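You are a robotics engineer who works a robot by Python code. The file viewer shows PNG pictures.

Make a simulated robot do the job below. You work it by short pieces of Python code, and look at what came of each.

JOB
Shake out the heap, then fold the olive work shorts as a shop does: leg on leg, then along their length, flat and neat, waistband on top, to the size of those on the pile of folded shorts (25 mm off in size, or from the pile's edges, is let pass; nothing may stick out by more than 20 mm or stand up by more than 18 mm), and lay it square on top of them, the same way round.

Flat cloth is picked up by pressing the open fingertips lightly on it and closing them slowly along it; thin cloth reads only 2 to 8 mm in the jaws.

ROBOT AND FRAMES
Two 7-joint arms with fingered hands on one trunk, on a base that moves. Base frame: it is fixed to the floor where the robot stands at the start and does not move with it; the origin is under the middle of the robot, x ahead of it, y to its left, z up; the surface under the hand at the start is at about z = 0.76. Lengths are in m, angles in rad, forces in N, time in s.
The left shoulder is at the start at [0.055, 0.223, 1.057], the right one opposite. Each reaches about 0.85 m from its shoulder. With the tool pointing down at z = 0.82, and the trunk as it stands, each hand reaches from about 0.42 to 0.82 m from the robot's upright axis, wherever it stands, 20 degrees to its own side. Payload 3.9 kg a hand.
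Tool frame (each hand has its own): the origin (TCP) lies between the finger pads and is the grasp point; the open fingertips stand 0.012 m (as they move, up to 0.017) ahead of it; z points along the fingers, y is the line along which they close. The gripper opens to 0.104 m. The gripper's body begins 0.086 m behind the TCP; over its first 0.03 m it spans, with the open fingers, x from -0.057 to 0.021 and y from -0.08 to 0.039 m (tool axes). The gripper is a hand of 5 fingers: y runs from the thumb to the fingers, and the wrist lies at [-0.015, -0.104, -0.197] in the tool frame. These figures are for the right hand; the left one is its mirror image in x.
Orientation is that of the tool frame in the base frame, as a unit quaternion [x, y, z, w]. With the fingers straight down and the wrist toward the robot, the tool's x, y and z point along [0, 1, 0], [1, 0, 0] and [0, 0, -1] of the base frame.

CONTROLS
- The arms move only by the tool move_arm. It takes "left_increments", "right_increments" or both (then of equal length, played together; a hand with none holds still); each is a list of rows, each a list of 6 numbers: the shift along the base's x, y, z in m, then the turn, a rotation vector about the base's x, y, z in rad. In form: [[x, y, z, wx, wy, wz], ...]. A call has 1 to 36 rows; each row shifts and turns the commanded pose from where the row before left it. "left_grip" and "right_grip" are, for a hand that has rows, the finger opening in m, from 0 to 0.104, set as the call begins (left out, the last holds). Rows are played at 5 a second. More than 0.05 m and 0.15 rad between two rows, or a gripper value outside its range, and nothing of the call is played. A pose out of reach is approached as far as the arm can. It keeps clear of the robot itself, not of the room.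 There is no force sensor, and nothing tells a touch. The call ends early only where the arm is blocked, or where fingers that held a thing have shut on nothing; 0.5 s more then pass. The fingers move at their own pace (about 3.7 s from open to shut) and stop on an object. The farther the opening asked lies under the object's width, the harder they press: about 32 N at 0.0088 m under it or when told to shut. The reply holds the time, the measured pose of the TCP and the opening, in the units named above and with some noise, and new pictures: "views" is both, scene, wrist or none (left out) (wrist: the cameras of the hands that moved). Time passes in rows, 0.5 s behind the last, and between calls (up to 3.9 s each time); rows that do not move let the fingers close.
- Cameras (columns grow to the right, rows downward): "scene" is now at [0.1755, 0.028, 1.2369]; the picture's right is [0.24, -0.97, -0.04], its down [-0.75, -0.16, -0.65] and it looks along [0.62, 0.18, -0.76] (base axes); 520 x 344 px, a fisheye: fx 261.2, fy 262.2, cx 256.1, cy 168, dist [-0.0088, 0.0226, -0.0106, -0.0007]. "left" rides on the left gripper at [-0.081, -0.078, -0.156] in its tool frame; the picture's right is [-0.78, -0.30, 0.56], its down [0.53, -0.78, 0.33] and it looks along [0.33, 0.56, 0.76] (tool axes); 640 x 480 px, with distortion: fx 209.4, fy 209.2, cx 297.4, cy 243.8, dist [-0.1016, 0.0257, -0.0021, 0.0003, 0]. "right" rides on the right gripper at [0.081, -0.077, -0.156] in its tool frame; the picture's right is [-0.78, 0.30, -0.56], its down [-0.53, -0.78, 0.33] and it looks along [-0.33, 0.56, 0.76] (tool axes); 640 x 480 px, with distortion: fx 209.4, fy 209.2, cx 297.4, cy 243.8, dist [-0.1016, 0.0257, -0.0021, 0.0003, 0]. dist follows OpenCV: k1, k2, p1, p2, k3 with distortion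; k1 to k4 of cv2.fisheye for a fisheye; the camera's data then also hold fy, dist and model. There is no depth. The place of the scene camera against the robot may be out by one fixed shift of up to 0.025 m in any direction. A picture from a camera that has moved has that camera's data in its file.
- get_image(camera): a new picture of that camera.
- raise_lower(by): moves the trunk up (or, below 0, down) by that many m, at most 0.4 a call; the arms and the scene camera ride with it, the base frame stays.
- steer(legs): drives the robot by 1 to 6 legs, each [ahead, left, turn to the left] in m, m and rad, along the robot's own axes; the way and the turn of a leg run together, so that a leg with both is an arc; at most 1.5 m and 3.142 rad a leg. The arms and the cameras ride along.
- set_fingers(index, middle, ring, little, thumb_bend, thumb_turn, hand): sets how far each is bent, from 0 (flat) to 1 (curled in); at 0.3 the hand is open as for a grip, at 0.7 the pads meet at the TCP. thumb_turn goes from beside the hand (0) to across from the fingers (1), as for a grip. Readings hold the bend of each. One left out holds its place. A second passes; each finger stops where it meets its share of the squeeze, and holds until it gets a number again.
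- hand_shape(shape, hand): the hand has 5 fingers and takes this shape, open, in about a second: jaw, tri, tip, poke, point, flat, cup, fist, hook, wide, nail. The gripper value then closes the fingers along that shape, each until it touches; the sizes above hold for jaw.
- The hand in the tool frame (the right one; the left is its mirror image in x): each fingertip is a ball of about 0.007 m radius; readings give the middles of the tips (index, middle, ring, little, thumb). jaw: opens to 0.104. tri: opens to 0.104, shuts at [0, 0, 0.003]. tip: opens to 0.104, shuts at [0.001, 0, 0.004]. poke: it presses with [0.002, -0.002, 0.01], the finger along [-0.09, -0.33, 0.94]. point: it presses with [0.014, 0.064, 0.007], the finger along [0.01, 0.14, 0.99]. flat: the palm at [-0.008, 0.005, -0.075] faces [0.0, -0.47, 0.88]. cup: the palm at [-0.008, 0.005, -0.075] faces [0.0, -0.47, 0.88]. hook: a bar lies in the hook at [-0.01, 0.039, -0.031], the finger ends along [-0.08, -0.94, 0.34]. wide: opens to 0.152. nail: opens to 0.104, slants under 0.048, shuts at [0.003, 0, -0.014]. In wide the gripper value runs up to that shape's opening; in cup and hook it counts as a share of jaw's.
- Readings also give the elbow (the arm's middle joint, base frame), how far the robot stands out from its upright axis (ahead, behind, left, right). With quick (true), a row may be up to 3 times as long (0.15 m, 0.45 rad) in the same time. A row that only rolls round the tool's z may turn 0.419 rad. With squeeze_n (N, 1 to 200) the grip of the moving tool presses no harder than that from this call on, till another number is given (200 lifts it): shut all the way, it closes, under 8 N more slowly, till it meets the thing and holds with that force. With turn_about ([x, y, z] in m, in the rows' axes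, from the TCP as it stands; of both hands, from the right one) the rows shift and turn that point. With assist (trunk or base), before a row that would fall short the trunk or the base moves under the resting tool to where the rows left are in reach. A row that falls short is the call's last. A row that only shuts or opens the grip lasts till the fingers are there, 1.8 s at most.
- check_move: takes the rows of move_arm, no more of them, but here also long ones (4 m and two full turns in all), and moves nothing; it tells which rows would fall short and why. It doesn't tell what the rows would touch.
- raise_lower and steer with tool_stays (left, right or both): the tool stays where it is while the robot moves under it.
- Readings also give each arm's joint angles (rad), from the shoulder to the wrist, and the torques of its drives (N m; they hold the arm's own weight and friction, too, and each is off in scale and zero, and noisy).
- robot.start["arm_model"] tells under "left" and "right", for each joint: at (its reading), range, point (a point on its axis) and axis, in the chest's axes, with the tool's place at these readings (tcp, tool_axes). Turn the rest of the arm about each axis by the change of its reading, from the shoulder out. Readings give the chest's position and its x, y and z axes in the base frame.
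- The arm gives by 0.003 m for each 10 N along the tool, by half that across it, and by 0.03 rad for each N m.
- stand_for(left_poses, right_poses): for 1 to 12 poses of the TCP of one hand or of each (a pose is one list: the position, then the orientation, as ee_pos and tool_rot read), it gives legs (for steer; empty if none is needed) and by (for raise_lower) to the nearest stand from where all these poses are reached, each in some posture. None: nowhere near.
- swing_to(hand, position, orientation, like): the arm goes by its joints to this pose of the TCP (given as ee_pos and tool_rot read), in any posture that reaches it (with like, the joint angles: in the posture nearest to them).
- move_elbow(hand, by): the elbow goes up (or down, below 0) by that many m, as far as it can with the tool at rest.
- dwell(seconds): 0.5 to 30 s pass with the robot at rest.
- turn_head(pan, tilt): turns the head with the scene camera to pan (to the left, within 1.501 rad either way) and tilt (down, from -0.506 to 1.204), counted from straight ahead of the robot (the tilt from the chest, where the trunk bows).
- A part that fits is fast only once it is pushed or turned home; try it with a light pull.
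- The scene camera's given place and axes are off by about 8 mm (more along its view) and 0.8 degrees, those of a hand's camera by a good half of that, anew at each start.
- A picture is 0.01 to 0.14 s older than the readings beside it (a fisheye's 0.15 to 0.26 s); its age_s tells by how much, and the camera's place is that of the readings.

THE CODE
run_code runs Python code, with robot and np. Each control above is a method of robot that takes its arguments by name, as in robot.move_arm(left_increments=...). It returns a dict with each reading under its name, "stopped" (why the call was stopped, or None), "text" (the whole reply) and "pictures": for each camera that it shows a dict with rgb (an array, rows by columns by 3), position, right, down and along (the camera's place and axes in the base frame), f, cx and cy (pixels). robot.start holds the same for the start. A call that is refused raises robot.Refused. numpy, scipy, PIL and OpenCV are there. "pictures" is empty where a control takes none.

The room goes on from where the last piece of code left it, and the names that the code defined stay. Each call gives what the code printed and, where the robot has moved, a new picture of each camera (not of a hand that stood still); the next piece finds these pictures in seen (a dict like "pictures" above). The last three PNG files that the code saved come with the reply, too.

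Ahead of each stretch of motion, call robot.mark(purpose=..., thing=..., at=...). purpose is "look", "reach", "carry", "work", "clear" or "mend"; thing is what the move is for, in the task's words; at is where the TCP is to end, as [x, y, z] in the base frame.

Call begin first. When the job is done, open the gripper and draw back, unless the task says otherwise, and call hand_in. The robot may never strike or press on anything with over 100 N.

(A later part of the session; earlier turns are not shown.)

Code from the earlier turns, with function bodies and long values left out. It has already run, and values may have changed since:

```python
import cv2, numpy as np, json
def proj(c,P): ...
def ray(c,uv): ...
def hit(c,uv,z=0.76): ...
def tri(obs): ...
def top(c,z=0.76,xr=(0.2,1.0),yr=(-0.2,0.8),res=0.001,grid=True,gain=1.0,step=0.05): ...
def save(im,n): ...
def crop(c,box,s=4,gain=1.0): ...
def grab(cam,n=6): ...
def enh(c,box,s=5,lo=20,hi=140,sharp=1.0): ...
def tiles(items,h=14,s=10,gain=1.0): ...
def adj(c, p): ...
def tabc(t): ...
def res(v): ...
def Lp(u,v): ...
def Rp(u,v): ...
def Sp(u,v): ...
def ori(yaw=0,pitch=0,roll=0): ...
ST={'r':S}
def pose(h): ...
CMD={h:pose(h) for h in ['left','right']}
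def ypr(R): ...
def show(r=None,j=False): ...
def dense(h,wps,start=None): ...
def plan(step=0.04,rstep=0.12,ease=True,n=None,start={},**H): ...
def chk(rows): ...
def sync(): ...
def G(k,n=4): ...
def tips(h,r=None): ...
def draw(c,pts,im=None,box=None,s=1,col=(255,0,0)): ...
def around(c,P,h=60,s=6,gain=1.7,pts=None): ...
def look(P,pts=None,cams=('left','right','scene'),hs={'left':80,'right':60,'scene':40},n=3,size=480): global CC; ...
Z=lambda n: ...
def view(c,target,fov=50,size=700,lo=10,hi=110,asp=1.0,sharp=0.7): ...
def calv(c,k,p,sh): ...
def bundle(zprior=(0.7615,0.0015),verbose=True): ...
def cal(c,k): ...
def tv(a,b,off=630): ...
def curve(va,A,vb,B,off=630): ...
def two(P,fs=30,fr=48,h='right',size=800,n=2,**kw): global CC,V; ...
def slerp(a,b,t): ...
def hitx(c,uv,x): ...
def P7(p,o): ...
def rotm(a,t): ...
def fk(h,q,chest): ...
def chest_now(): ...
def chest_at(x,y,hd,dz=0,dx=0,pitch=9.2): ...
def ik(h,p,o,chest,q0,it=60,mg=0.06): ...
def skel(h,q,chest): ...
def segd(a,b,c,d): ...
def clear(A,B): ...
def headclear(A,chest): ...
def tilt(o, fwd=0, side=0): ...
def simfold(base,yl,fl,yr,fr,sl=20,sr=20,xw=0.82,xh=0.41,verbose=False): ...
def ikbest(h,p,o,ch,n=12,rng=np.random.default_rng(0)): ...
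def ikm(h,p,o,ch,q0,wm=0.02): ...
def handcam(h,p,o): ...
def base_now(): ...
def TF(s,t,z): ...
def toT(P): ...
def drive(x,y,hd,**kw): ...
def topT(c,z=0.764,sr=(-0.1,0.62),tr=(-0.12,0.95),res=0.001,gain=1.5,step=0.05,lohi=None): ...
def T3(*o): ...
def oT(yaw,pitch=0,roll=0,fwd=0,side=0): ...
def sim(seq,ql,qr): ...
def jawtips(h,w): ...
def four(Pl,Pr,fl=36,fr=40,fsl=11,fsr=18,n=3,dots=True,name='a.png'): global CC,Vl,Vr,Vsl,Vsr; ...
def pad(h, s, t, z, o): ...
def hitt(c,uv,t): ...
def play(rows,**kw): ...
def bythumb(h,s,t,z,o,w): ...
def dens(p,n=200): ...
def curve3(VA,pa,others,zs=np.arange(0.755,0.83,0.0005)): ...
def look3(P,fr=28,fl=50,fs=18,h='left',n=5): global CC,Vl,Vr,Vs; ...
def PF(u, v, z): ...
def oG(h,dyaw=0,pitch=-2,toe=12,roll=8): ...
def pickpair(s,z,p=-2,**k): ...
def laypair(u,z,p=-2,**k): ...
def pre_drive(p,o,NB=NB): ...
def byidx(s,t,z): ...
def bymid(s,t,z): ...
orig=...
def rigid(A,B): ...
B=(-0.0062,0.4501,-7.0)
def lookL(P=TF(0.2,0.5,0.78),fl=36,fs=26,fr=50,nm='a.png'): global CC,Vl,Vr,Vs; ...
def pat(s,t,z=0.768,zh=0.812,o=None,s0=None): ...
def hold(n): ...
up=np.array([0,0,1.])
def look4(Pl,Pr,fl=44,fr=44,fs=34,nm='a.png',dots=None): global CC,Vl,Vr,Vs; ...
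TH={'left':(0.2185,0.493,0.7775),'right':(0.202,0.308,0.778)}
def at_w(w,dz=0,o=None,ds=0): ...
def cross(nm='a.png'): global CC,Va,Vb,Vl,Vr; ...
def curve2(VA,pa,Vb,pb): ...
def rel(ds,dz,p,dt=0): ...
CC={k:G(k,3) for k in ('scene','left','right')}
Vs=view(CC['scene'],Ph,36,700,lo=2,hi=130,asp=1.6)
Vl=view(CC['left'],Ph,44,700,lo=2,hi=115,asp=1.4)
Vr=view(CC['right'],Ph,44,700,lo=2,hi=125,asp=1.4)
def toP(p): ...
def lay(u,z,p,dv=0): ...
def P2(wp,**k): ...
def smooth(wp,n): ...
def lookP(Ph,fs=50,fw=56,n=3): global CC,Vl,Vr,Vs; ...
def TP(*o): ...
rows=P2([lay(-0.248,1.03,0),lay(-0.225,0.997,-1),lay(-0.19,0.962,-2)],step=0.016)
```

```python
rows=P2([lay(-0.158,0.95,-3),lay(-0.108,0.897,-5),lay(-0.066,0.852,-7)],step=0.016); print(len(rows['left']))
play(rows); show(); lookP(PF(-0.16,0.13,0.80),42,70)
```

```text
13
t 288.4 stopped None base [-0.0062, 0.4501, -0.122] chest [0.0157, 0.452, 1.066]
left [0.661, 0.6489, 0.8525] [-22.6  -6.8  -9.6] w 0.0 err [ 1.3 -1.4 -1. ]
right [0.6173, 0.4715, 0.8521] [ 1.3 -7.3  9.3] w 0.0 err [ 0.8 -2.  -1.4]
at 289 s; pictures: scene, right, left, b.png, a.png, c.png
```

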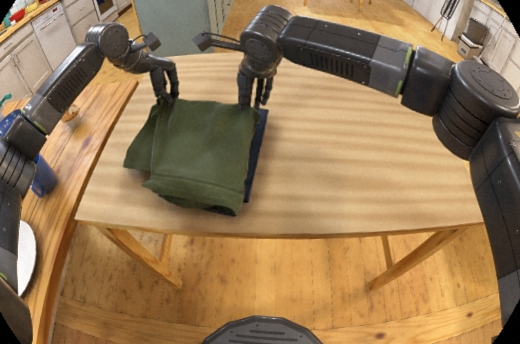

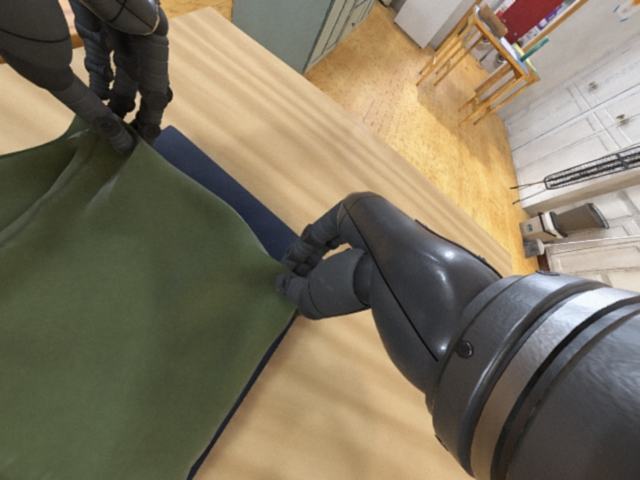

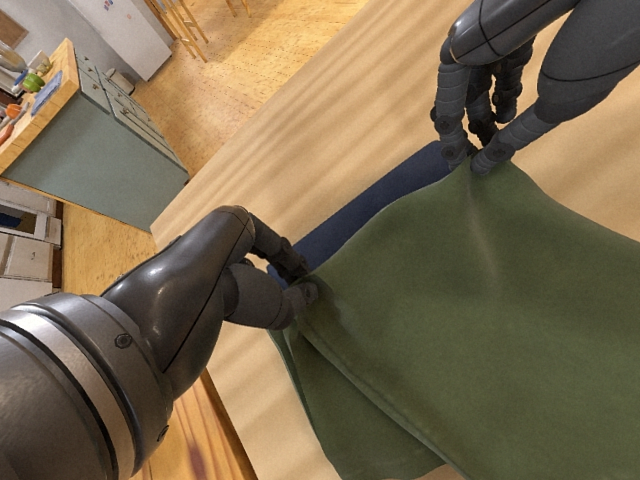

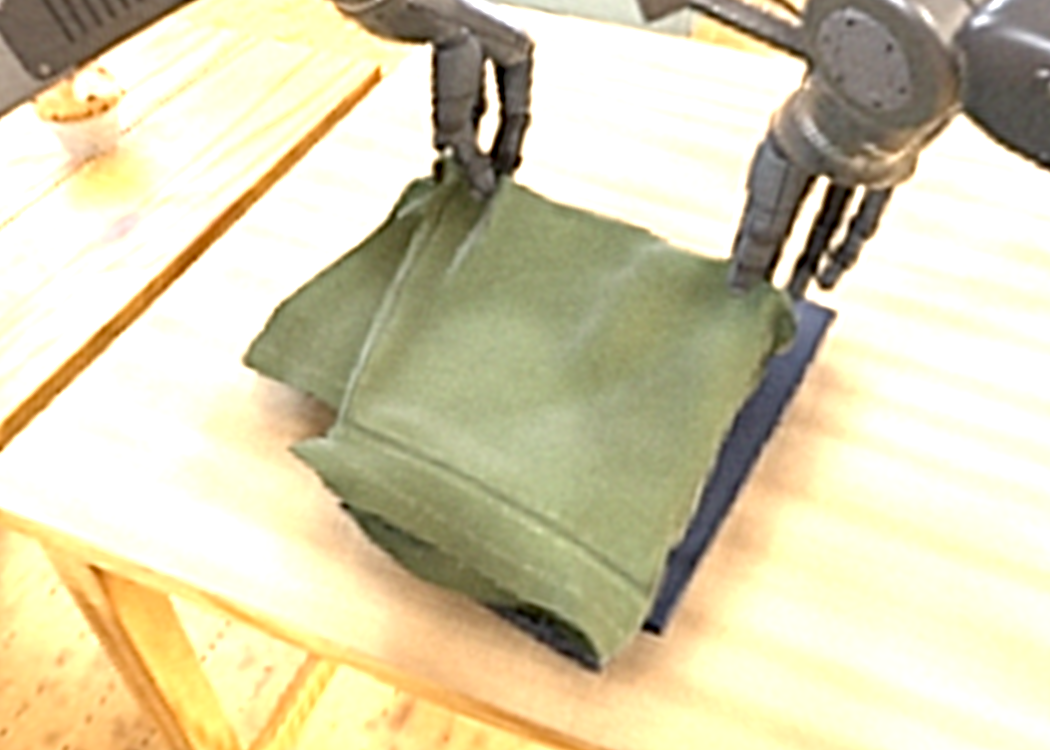

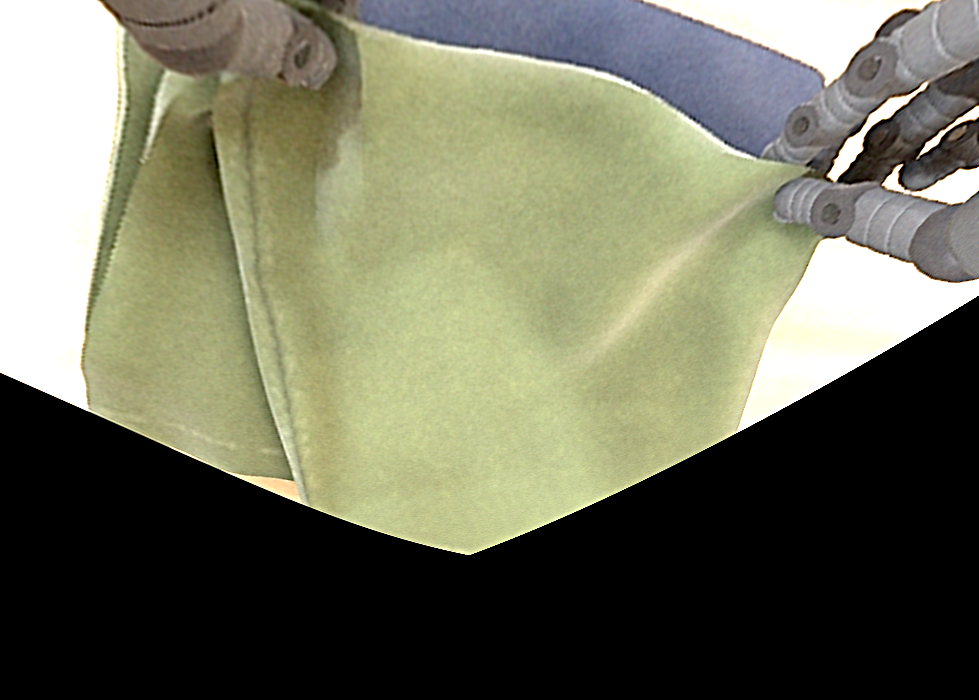

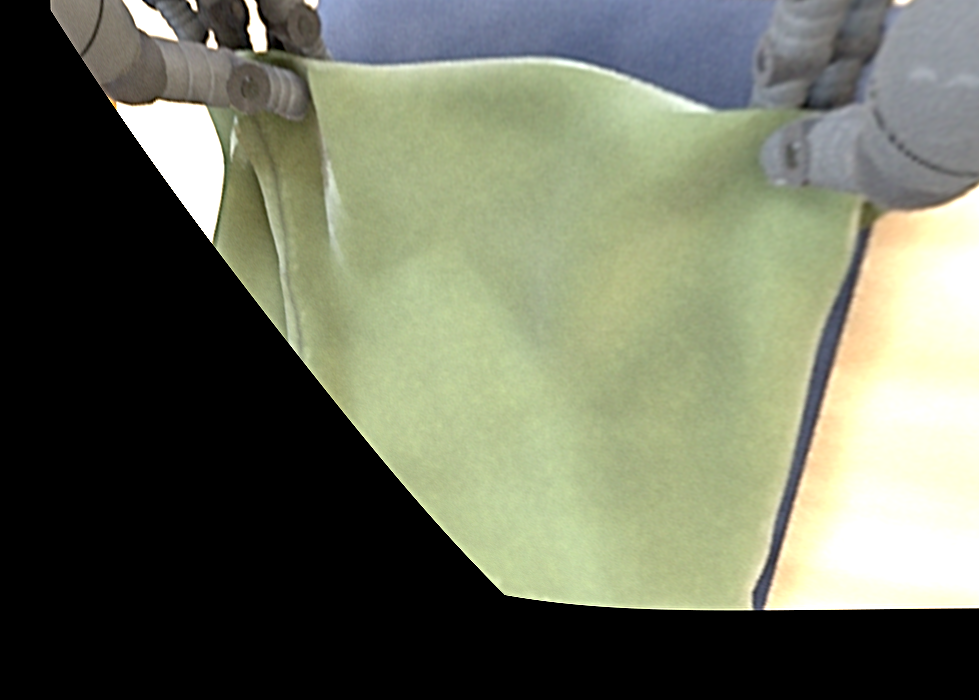

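```python
NV=[(0.087,0.777),(0.053,0.592),(0.317,0.556),(0.361,0.819),(0.176,0.874),(0.158,0.79)]
def overlay(V,z=0.789,col=(255,0,0),pts=NV):
    im=V['rgb'].copy(); uv=proj(V,np.array([TF(a,b,z) for a,b in pts]))
    cv2.polylines(im,[uv.round().astype(np.int32)],True,col,1,cv2.LINE_AA); return im
CC['scene']=G('scene',10)
Vs=view(CC['scene'],PF(-0.16,0.13,0.80),38,900,lo=2,hi=125,asp=1.4); save(overlay(Vs),'a.png')
print('navy WR',toP(hit(view(CC['scene'],PF(-0.16,0.13,0.80),42,750,asp=1.4),[(660,634)],0.788)[0]).round(3),'FR',toP(hit(view(CC['scene'],PF(-0.16,0.13,0.80),42,750,asp=1.4),[(835,314)],0.791)[0]).round(3))
```

```text
navy WR [-0.262 -0.015  0.788] FR [ 0.003 -0.003  0.791]
at 289 s; pictures: a.png
```

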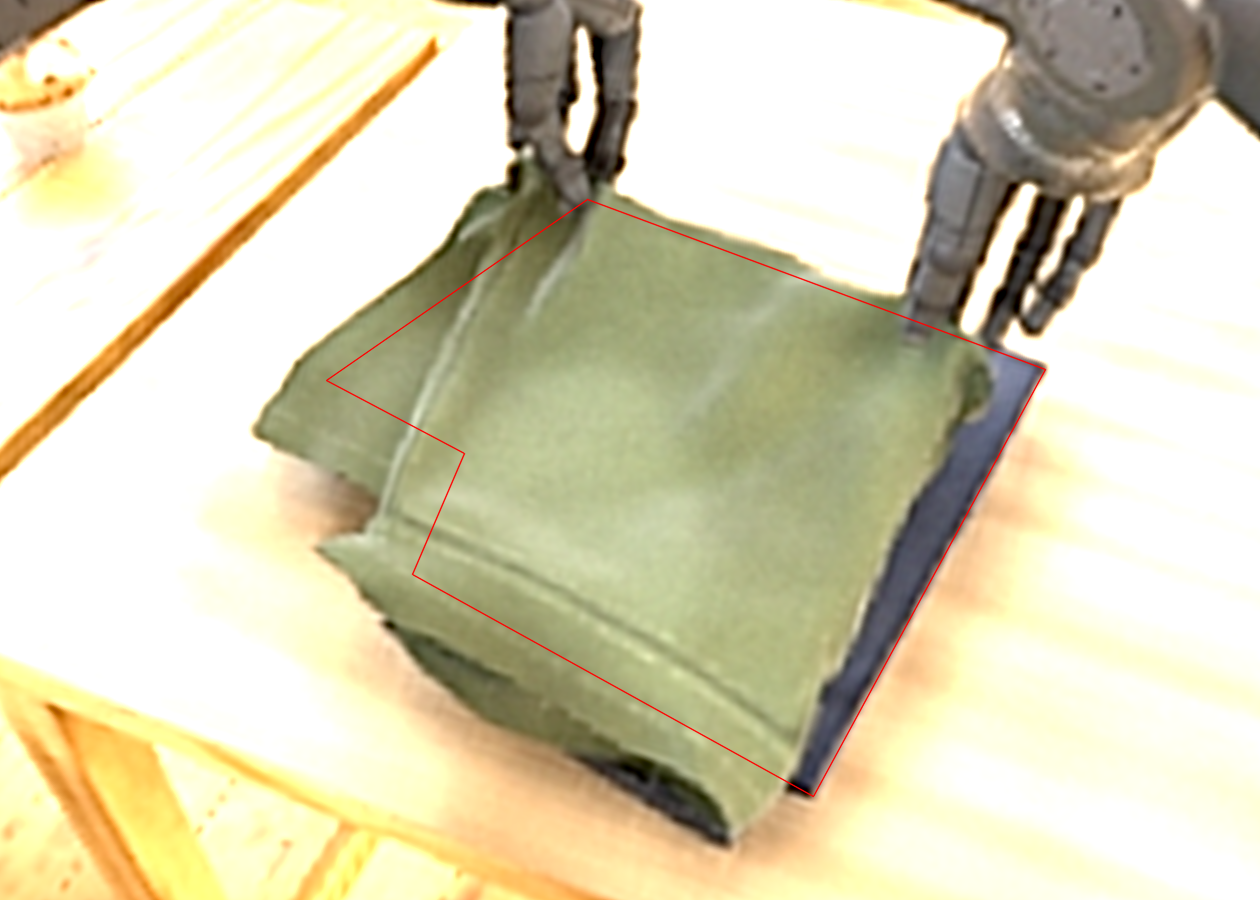

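```python
rows=P2([lay(-0.045,0.832,-8,-0.003),lay(-0.024,0.816,-8.5,-0.005)],step=0.011); print(len(rows['left']))
play(rows); show(j=True)
for h in TH: print(np.array([toP(p) for p in tips(h)]).round(3))
lookP(PF(-0.08,0.13,0.80),42,70,n=5)
Vs=view(CC['scene'],PF(-0.14,0.13,0.80),38,900,lo=2,hi=125,asp=1.4); save(overlay(Vs),'b.png'); save(overlay(Vl),'a.png'); save(overlay(Vr),'c.png')
```

```text
7
t 290.5 stopped None base [-0.0062, 0.4501, -0.122] chest [0.0156, 0.4519, 1.066]
left [0.7001, 0.6339, 0.8173] [-22.4  -8.4  -9.9] w 0.0 err [ 0.8 -1.6 -0.2]
   q [1.422, 0.628, -1.051, 1.019, 1.312, -1.211, 0.082] tq [15.95, 3.33, 8.23, 1.57, 0.08, 0.84, -0.09] elb [0.364, 0.812, 0.988] bend [0.67, 0.7, 0.72, 0.72, 0.68, 1.0]
right [0.6569, 0.4571, 0.8166] [ 1.4 -8.3  9.7] w 0.0 err [ 0.8 -1.6 -0.9]
   q [1.677, -0.009, -1.614, 0.894, 1.288, -1.049, 0.906] tq [21.99, 0.76, 5.96, -0.9, -0.8, 0.7, -0.03] elb [0.352, 0.207, 1.0439] bend [0.66, 0.68, 0.71, 0.72, 0.69, 1.0]
[[-0.02   0.206  0.813]
 [-0.02   0.22   0.811]
 [-0.022  0.242  0.813]
 [-0.017  0.258  0.822]
 [-0.034  0.211  0.817]]
[[-0.019  0.042  0.812]
 [-0.017  0.029  0.809]
 [-0.019  0.005  0.811]
 [-0.011 -0.009  0.821]
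 [-0.032  0.035  0.816]]
at 291 s; pictures: scene, right, left, b.png, a.png, c.png
```

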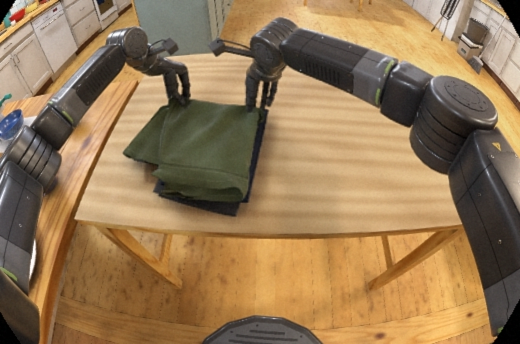

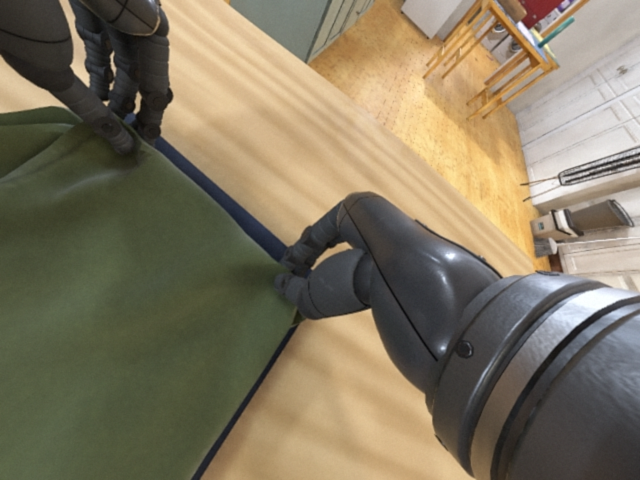

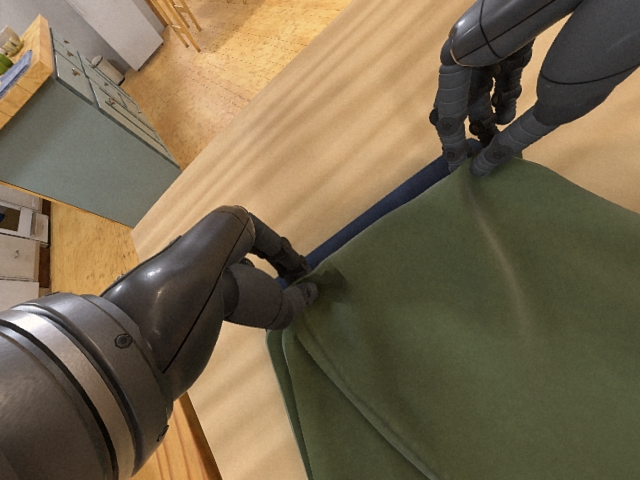

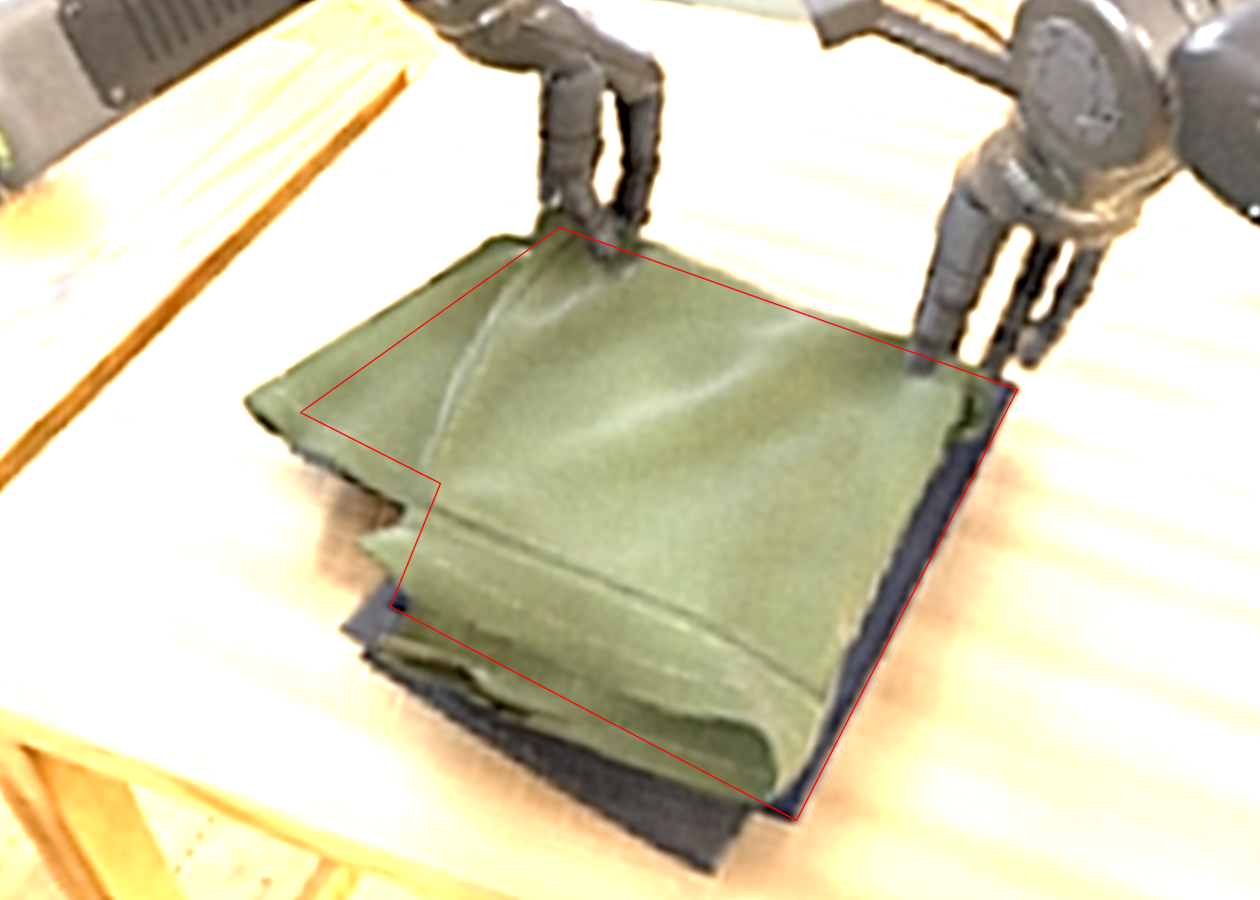

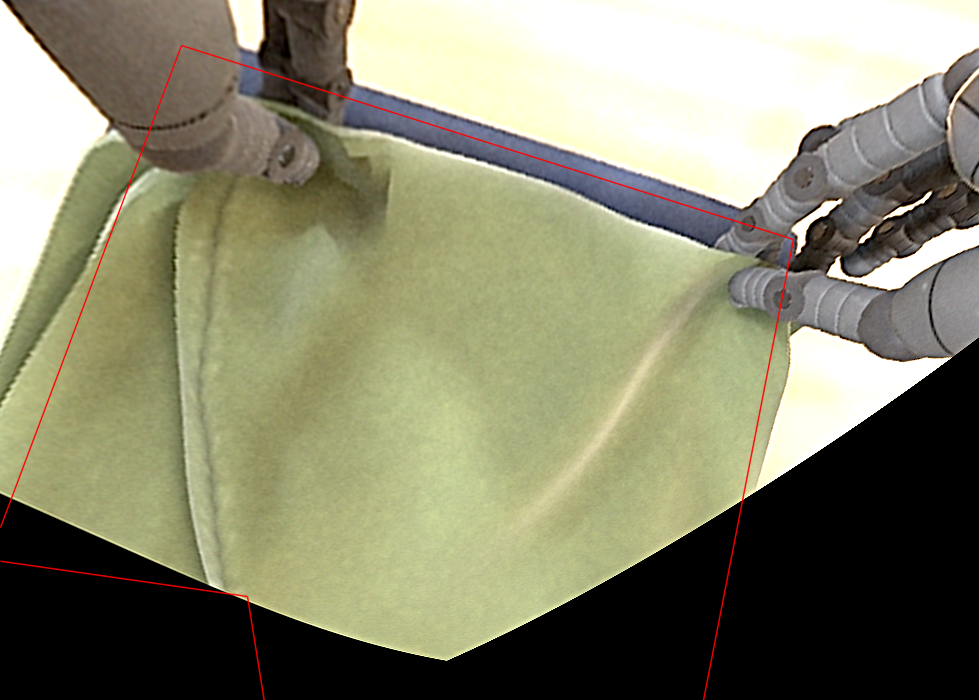

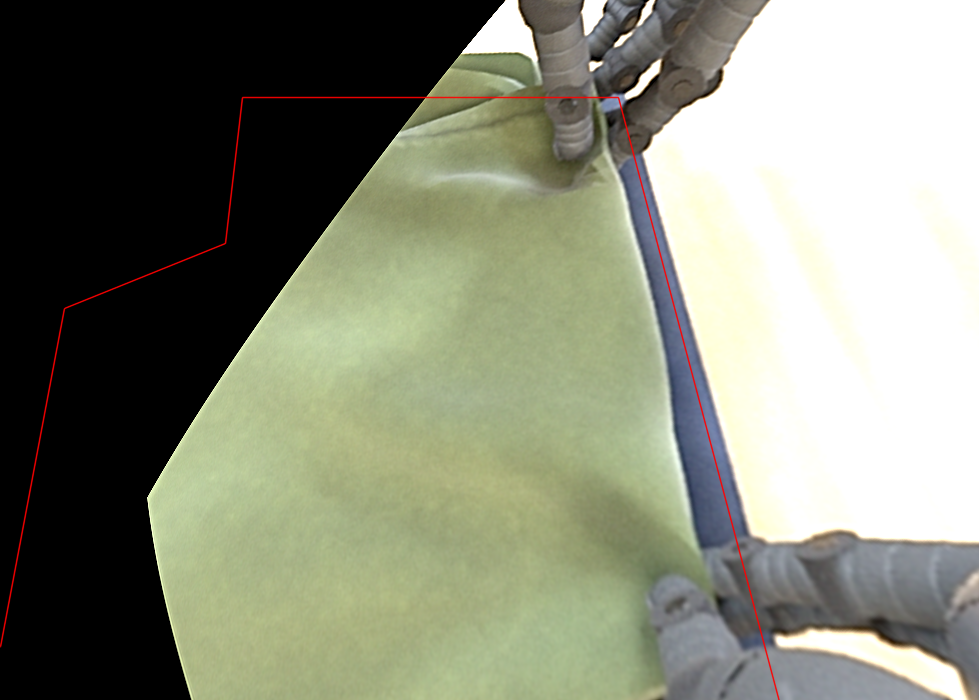

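```python
w={'left':lay(-0.011,0.814,-8.5,-0.009)['left'],'right':lay(-0.019,0.814,-8.5,-0.008)['right']}
rows=P2([w],n=4); play(rows); show()
lookP(PF(-0.08,0.13,0.80),42,70,n=5)
Vs=view(CC['scene'],PF(-0.14,0.13,0.80),38,900,lo=2,hi=125,asp=1.4); save(overlay(Vs),'b.png'); save(overlay(Vl),'a.png'); save(overlay(Vr),'c.png')
```

```text
t 291.8 stopped None base [-0.0062, 0.4501, -0.122] chest [0.0155, 0.4519, 1.066]
left [0.7117, 0.6272, 0.8152] [-22.4  -8.5 -10. ] w 0.0 err [ 0.7 -1.3 -0.3]
right [0.6603, 0.4532, 0.8142] [ 1.3 -8.8  9.7] w 0.0 err [ 0.1 -1.4 -1.3]
at 292 s; pictures: scene, right, left, b.png, a.png, c.png
```

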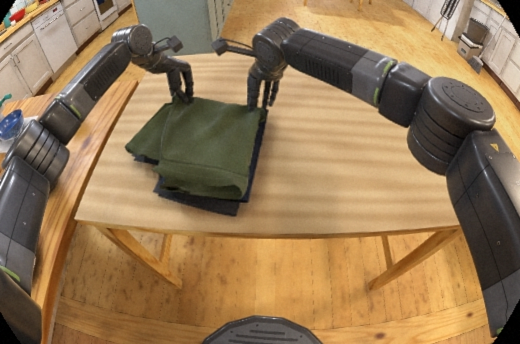

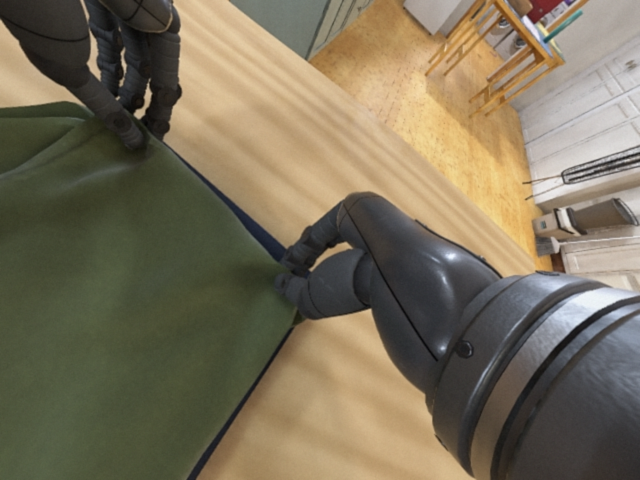

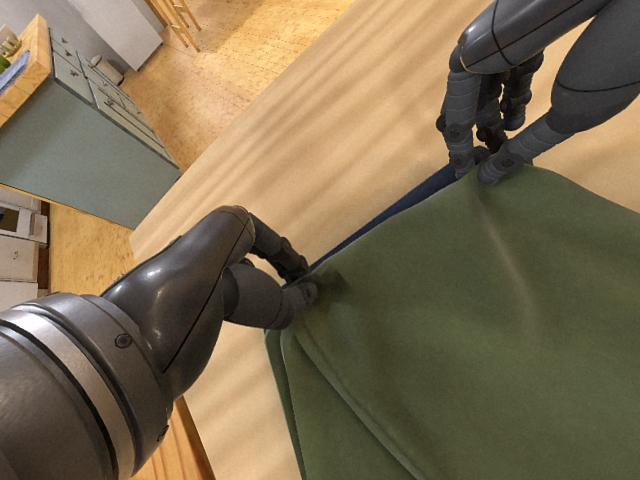

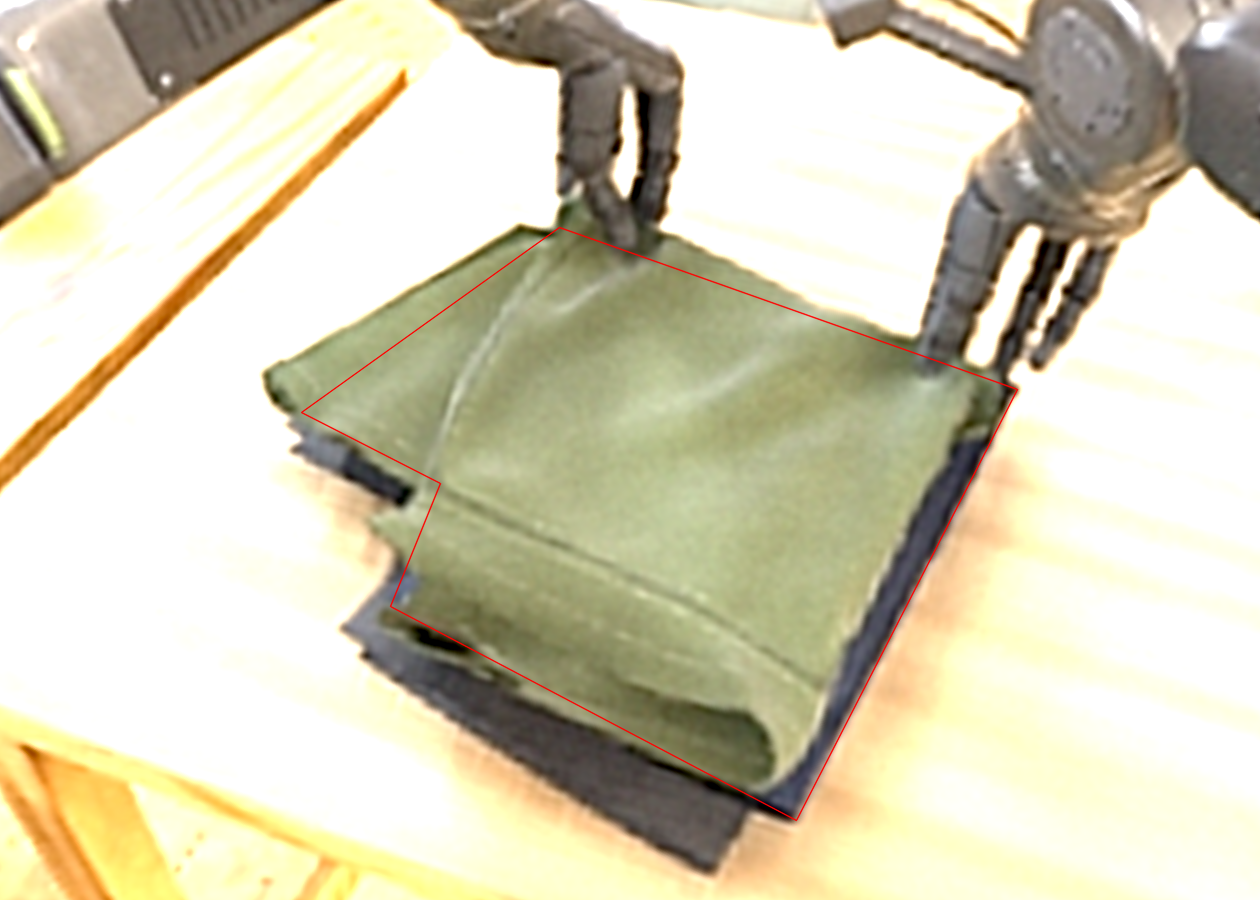

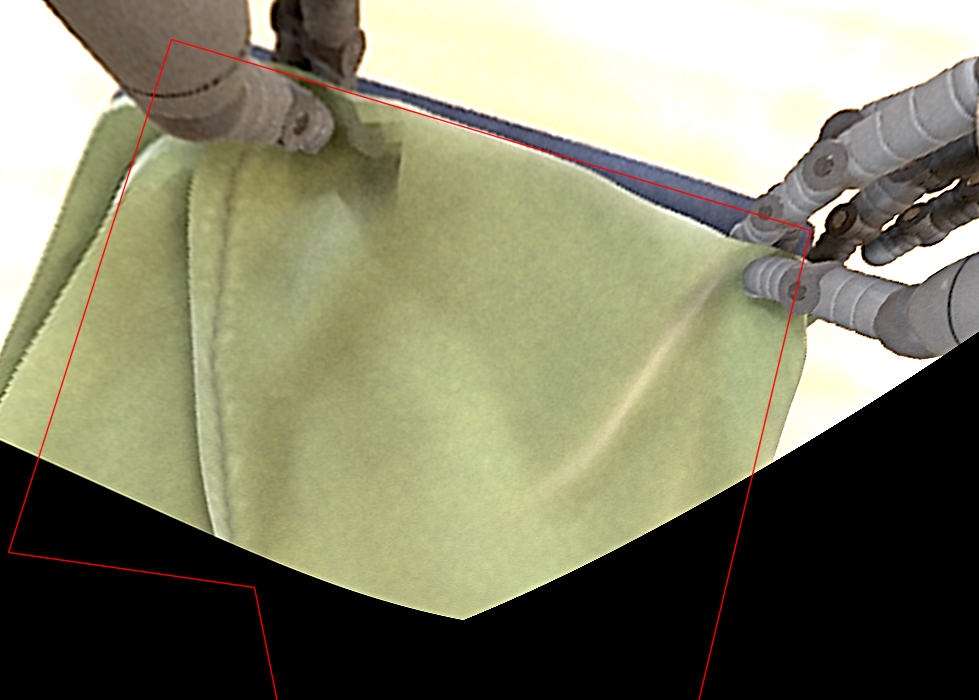

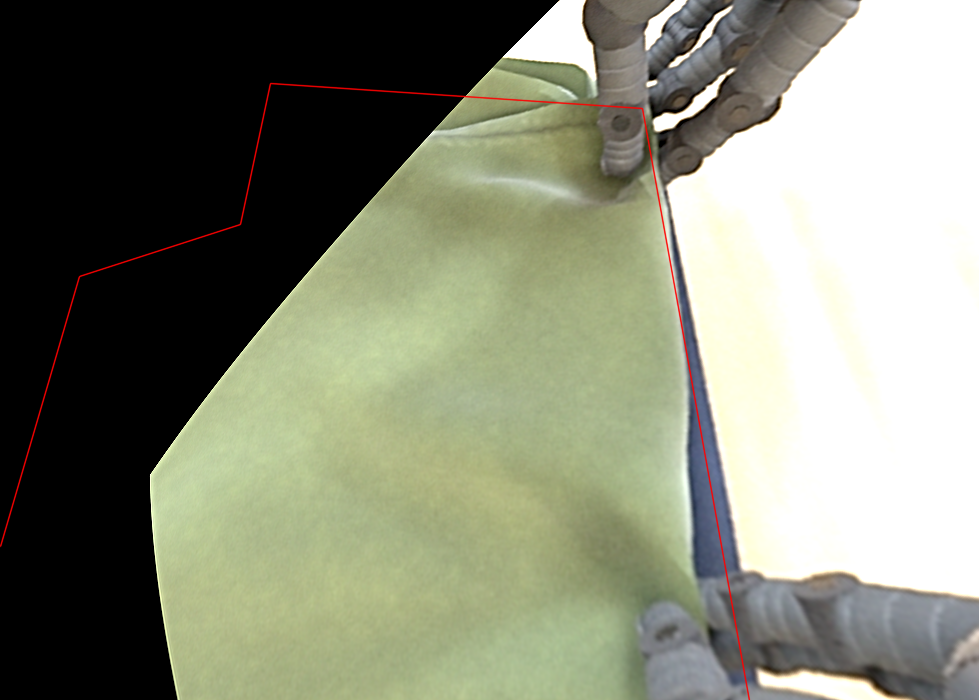

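```python
UX=PF(1,0,0)-PF(0,0,0); VY=PF(0,1,0)-PF(0,0,0)
robot.mark(purpose='clear',thing='folded olive shorts on the pile',at=list(map(float,CMD['left'][0]+0.06*up)))
w1={'left':(CMD['left'][0]+0.004*UX+0.002*up,CMD['left'][1]),'right':(CMD['right'][0]+0.008*UX+0.002*up,CMD['right'][1])}
rows=P2([w1],n=6,ease=False)
w2={h:(w1[h][0]+0.03*up+0.001*UX,oG(h,-7.3,-6)) for h in TH}; w3={h:(w1[h][0]+0.085*up-0.05*UX,oG(h,-7.3,0)) for h in TH}
r2=plan(step=0.022,start=w1,**{h:[w2[h],w3[h]] for h in TH})
rows={h:np.vstack([rows[h],r2[h]]) for h in TH}; c=chk(rows)
if 'every row' in c['text']: play(rows,left_grip=0.04,right_grip=0.04)
show()
lookP(PF(-0.12,0.13,0.80),42,64,n=5)
Vs=view(CC['scene'],PF(-0.14,0.13,0.80),38,900,lo=2,hi=125,asp=1.4); save(overlay(Vs),'b.png'); save(overlay(Vl),'a.png'); save(overlay(Vr),'c.png')
```

```text
every row is in reach
left fingertips at the last pose, as now bent (base frame): [[0.671, 0.628, 0.897], [0.674, 0.642, 0.896], [0.678, 0.662, 0.897], [0.685, 0.677, 0.907], [0.658, 0.636, 0.9]]
right fingertips at the last pose, as now bent (base frame): [[0.629, 0.47, 0.896], [0.628, 0.457, 0.894], [0.621, 0.435, 0.896], [0.623, 0.42, 0.907], [0.614, 0.467, 0.899]]
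t 294.9 stopped None base [-0.0062, 0.4501, -0.122] chest [0.0158, 0.4519, 1.0655]
left [0.6674, 0.6374, 0.9012] [-22.1  -0.4  -8.3] w 0.0419 err [ 1.1 -2.  -1.3]
right [0.6201, 0.4626, 0.9003] [ 1.1 -0.5  8. ] w 0.0426 err [ 0.7 -2.  -2.2]
at 295 s; pictures: scene, right, left, b.png, a.png, c.png
```

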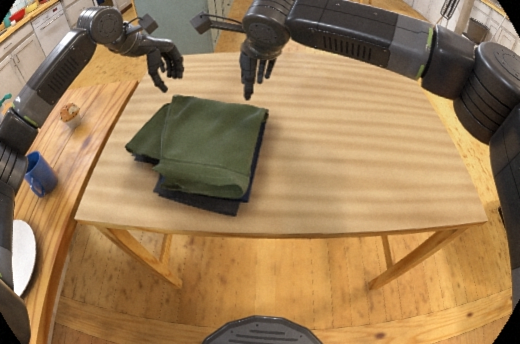

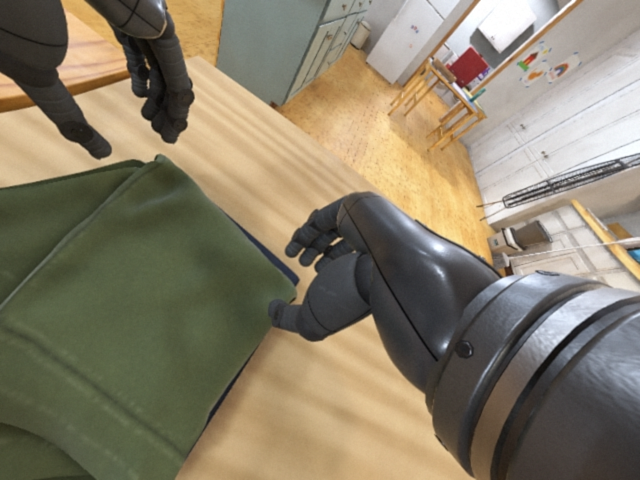

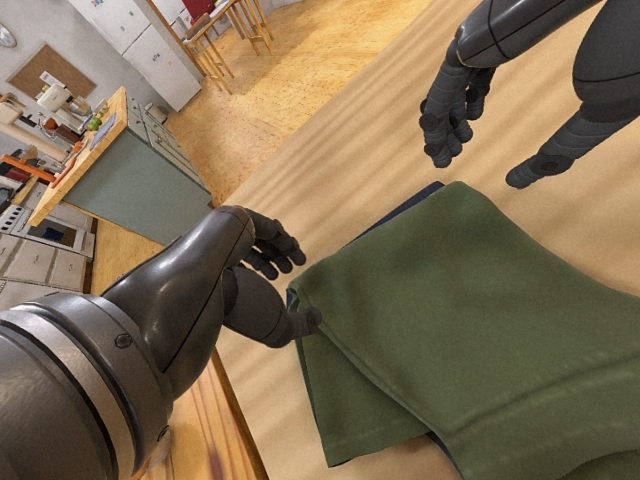

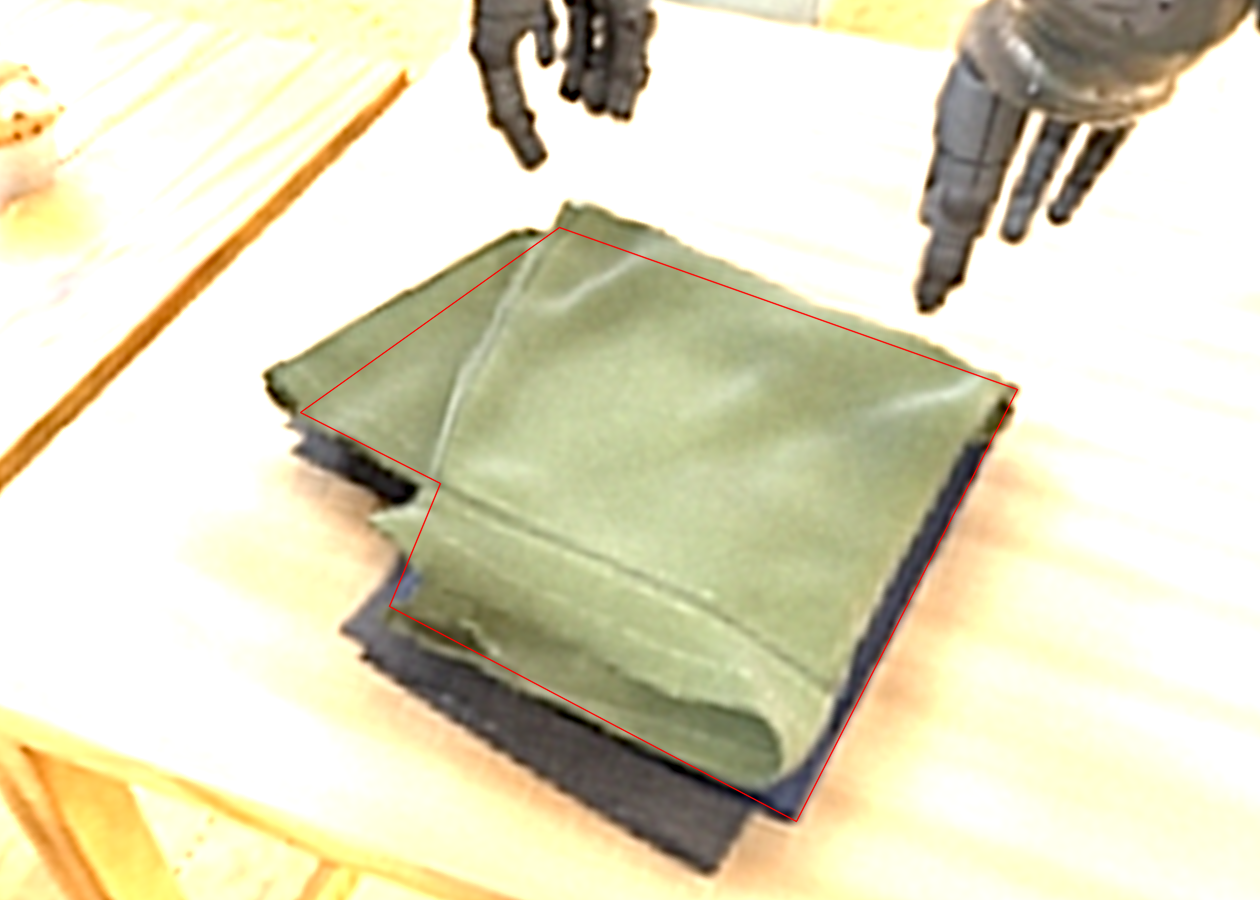

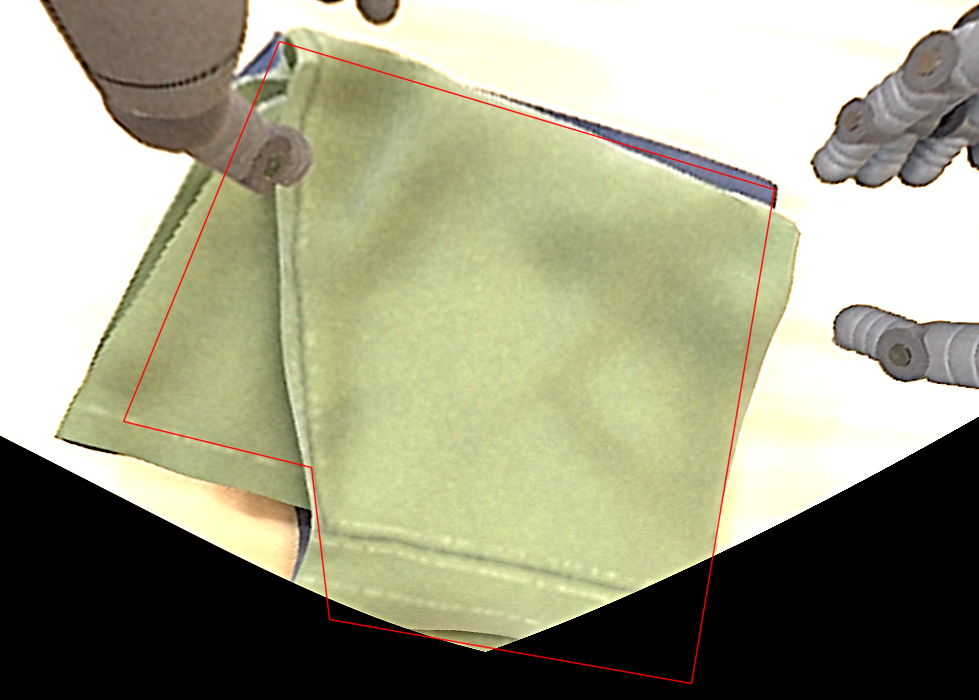

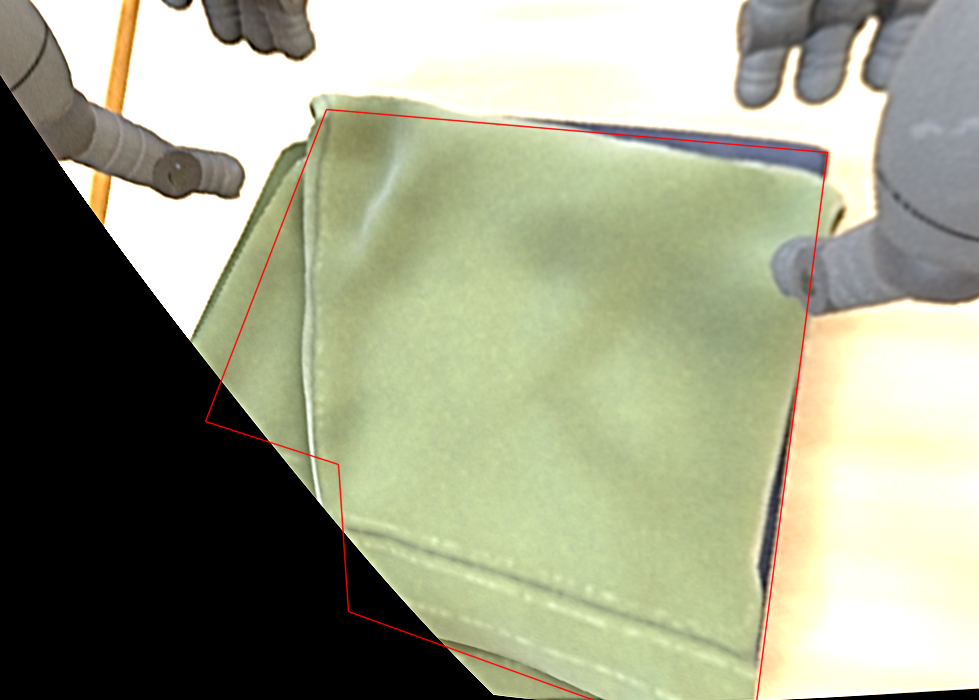

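```python
C7=CC
print('fold L',TP((Vl,(297,29)),(Vr,(322,96)),(Vs,(570,203))))
print('fold R',TP((Vl,(799,235)),(Vr,(843,207)),(Vs,(1008,395))))
print('hem',TP((Vl,(56,437)),(Vs,(266,378))))
print('band seam L',TP((Vl,(327,530)),(Vs,(447,485))))
seam_s=[(447,485),(520,522),(600,556),(700,600),(760,640),(825,688)]
seam_l=[(327,530),(400,538),(480,553),(560,570),(630,588)]
seam_r=[(345,527),(450,555),(550,585),(650,615),(755,655)]
def curveP(VA,pa,others,zs=np.arange(0.775,0.85,0.0005)):
    for p in pa:
        Pz=np.array([hit(VA,[p],z)[0] for z in zs]); cost=0; cs=[]
        for Vb,pb in others:
            uv=proj(Vb,Pz); D=dens(pb); d=np.linalg.norm(uv[:,None]-D[None],axis=2).min(1)*np.linalg.norm(Pz-Vb['position'],axis=1)/Vb['f']
            cost=cost+d**2; cs.append(d)
        i=cost.argmin(); print(p,toP(Pz[i]).round(3),[float(round(c[i]*1000,1)) for c in cs])
print('band seam'); curveP(Vr,seam_r,[(Vs,seam_s)])
print('side seam'); curveP(Vl,[(315,70),(298,160),(297,260),(303,350),(315,450)],[(Vr,[(330,125),(320,200),(320,300),(320,400),(330,490)])])
print('far edge'); curveP(Vr,[(400,101),(500,119),(600,137),(700,155),(800,172)],[(Vs,[(570,203),(640,225),(720,258),(800,292),(900,333),(960,362),(1005,388)])])
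for nm,p,z in (('outer corner',(371,520),0.81),('inner corner',(390,620),0.795),('L4 right',(770,787),0.793),('L1 right',(760,712),0.815),('L1 mid',(560,650),0.805),('L4 mid',(560,698),0.792)): print(nm,toP(hit(Vs,[p],z)[0]).round(3))
print([toP(TF(a,b,0.789)).round(3)[:2].tolist() for a,b in NV]); print([toP(TF(a,b,0.789)).round(3)[:2].tolist() for a,b in orig])
```

```text
fold L (array([-0.0052,  0.2499,  0.8135]), array([0.0015, 0.0004, 0.0012]))
fold R (array([-0.0296, -0.0066,  0.8133]), array([0.0027, 0.0026, 0.0007]))
hem (array([-0.1982,  0.2959,  0.8114]), array([0.0016, 0.0016]))
band seam L (array([-0.2122,  0.1802,  0.8143]), array([0.0025, 0.0025]))
band seam
(345, 527) [-0.215  0.172  0.819] [0.3]
(450, 555) [-0.213  0.121  0.816] [0.3]
(550, 585) [-0.213  0.077  0.817] [0.4]
(650, 615) [-0.213  0.036  0.814] [0.2]
(755, 655) [-0.217 -0.006  0.809] [2.3]
side seam
(315, 70) [-0.023  0.235  0.821] [2.5]
(298, 160) [-0.061  0.234  0.814] [0.4]
(297, 260) [-0.103  0.225  0.809] [0.3]
(303, 350) [-0.141  0.212  0.811] [0.2]
(315, 450) [-0.182  0.196  0.813] [0.1]
far edge
(400, 101) [-0.004  0.204  0.813] [0.4]
(500, 119) [-0.009  0.148  0.814] [0.6]
(600, 137) [-0.013  0.098  0.815] [0.3]
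(700, 155) [-0.017  0.053  0.815] [0.5]
(800, 172) [-0.016  0.01   0.806] [0.4]
outer corner [-0.241  0.195  0.81 ]
inner corner [-0.27   0.164  0.795]
L4 right [-0.257 -0.002  0.793]
L1 right [-0.244  0.011  0.815]
L1 mid [-0.253  0.093  0.805]
L4 mid [-0.264  0.086  0.792]
[[-0.261, 0.173], [-0.262, -0.015], [0.005, -0.003], [0.0, 0.263], [-0.191, 0.284], [-0.194, 0.198]]
[[-0.261, 0.185], [-0.267, -0.001], [-0.003, 0.004], [0.003, 0.27], [-0.184, 0.287]]
at 295 s; pictures: none, as the robot has not moved
```

```python
oL=oT(-32,45,0); hd=oL.apply([0,0,1]); hd[2]=0; hd/=np.linalg.norm(hd)
gL=PF(-0.232,0.18,0.822); preL=gL-0.055*hd+0.012*up
rv=(PF(-0.19,-0.09,0.915),oT(24,5,9))
rows=plan(left=[(PF(-0.17,0.24,0.905),oT(-25,18,-4)),(preL+0.03*up-0.005*hd,oT(-31,40,0)),(preL,oL)],right=[(PF(-0.11,-0.02,0.915),oT(12,2,8)),(PF(-0.18,-0.08,0.915),oT(22,5,9)),rv])
r2=plan(start={'left':(preL,oL)},left=[(gL,oL),(gL-0.03*UX-0.02*VY+0.02*up,oT(-34,52,0))])
c=chk({'left':np.vstack([rows['left'],r2['left']]),'right':np.vstack([rows['right'],0*r2['left']])}); print(len(rows['left']))
qs=(np.array(ST['r']['left_joint angles']),np.array(ST['r']['right_joint angles']))
ql,qr=sim([(B,(PF(-0.17,0.24,0.905),oT(-25,18,-4)),rv),(B,(preL,oL),rv)],*qs)
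print([ (toT(a_).round(2),toT(b_).round(2)) for a_,b_,r_ in skel('left',ql,chest_at(*B))])
```

```text
every row is in reach
left fingertips at the last pose, as now bent (base frame): [[0.47, 0.619, 0.86], [0.48, 0.632, 0.861], [0.488, 0.646, 0.862], [0.491, 0.664, 0.872], [0.446, 0.644, 0.817]]
right fingertips at the last pose, as now bent (base frame): [[0.491, 0.391, 0.912], [0.497, 0.375, 0.91], [0.503, 0.359, 0.911], [0.511, 0.345, 0.921], [0.442, 0.366, 0.909]]
10
(-0.0062, 0.4501, -7.0) L 0.000 0.55 R 0.000 0.44 clr 0.252 head 0.322 0.182 elbz 1.03 1.08
(-0.0062, 0.4501, -7.0) L 0.000 0.23 R 0.000 0.44 clr 0.245 head 0.224 0.182 elbz 1.07 1.08
[(array([-0.3 ,  0.77,  1.06]), array([-0.29,  1.1 ,  1.07])), (array([-0.29,  1.1 ,  1.07]), array([-0.1 ,  0.93,  0.9 ])), (array([-0.1 ,  0.93,  0.9 ]), array([-0.1 ,  0.93,  0.9 ])), (array([-0.1 ,  0.93,  0.9 ]), array([0.03, 0.85, 0.87])), (array([0.03, 0.85, 0.87]), array([0.07, 0.81, 0.83])), (array([-0.1 ,  0.93,  0.9 ]), array([-0.11,  0.83,  0.89]))]
at 295 s; pictures: scene
```

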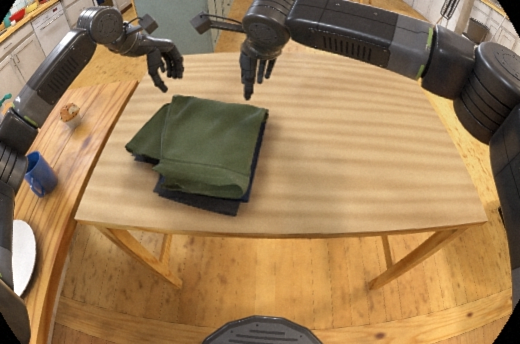

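```python
robot.mark(purpose='mend',thing='outer waist corner of the olive shorts on the pile',at=list(map(float,gL)))
play(rows,left_grip=0.035); show(j=True)
CC={k:G(k,8) for k in ('scene','left','right')}
P=PF(-0.25,0.11,0.805)
Vr=view(CC['right'],P,40,800,lo=2,hi=120,asp=1.4); Vl=view(CC['left'],P,50,750,lo=2,hi=105,asp=1.8); Vs=view(CC['scene'],P,24,750,lo=2,hi=120,asp=1.4)
save(Vr['rgb'],'a.png'); save(Vl['rgb'],'b.png'); save(Vs['rgb'],'c.png')
```

```text
t 298.6 stopped None base [-0.0062, 0.45, -0.122] chest [0.0134, 0.4517, 1.0655]
left [0.447, 0.6785, 0.8326] [-35.   44.9  -0.3] w 0.0346 err [ 1.2 -2.4 -1.4]
   q [2.121, 1.789, -2.567, 2.293, -1.499, -0.283, 2.618] tq [3.33, -6.04, 7.04, 1.84, -0.09, -1.15, -0.01] elb [0.069, 0.993, 1.021] bend [0.57, 0.56, 0.56, 0.57, 0.57, 1.0]
right [0.4684, 0.375, 0.9127] [20.6  4.5  8.7] w 0.0426 err [ 1.  -1.8 -2.3]
   q [1.894, 0.667, -1.637, 2.075, 1.145, -1.025, 1.134] tq [15.81, 0.02, 8.01, -1.85, -0.84, 0.65, -0.09] elb [0.266, 0.006, 1.104] bend [0.54, 0.55, 0.55, 0.55, 0.52, 1.0]
at 299 s; pictures: scene, right, left, a.png, b.png, c.png
```

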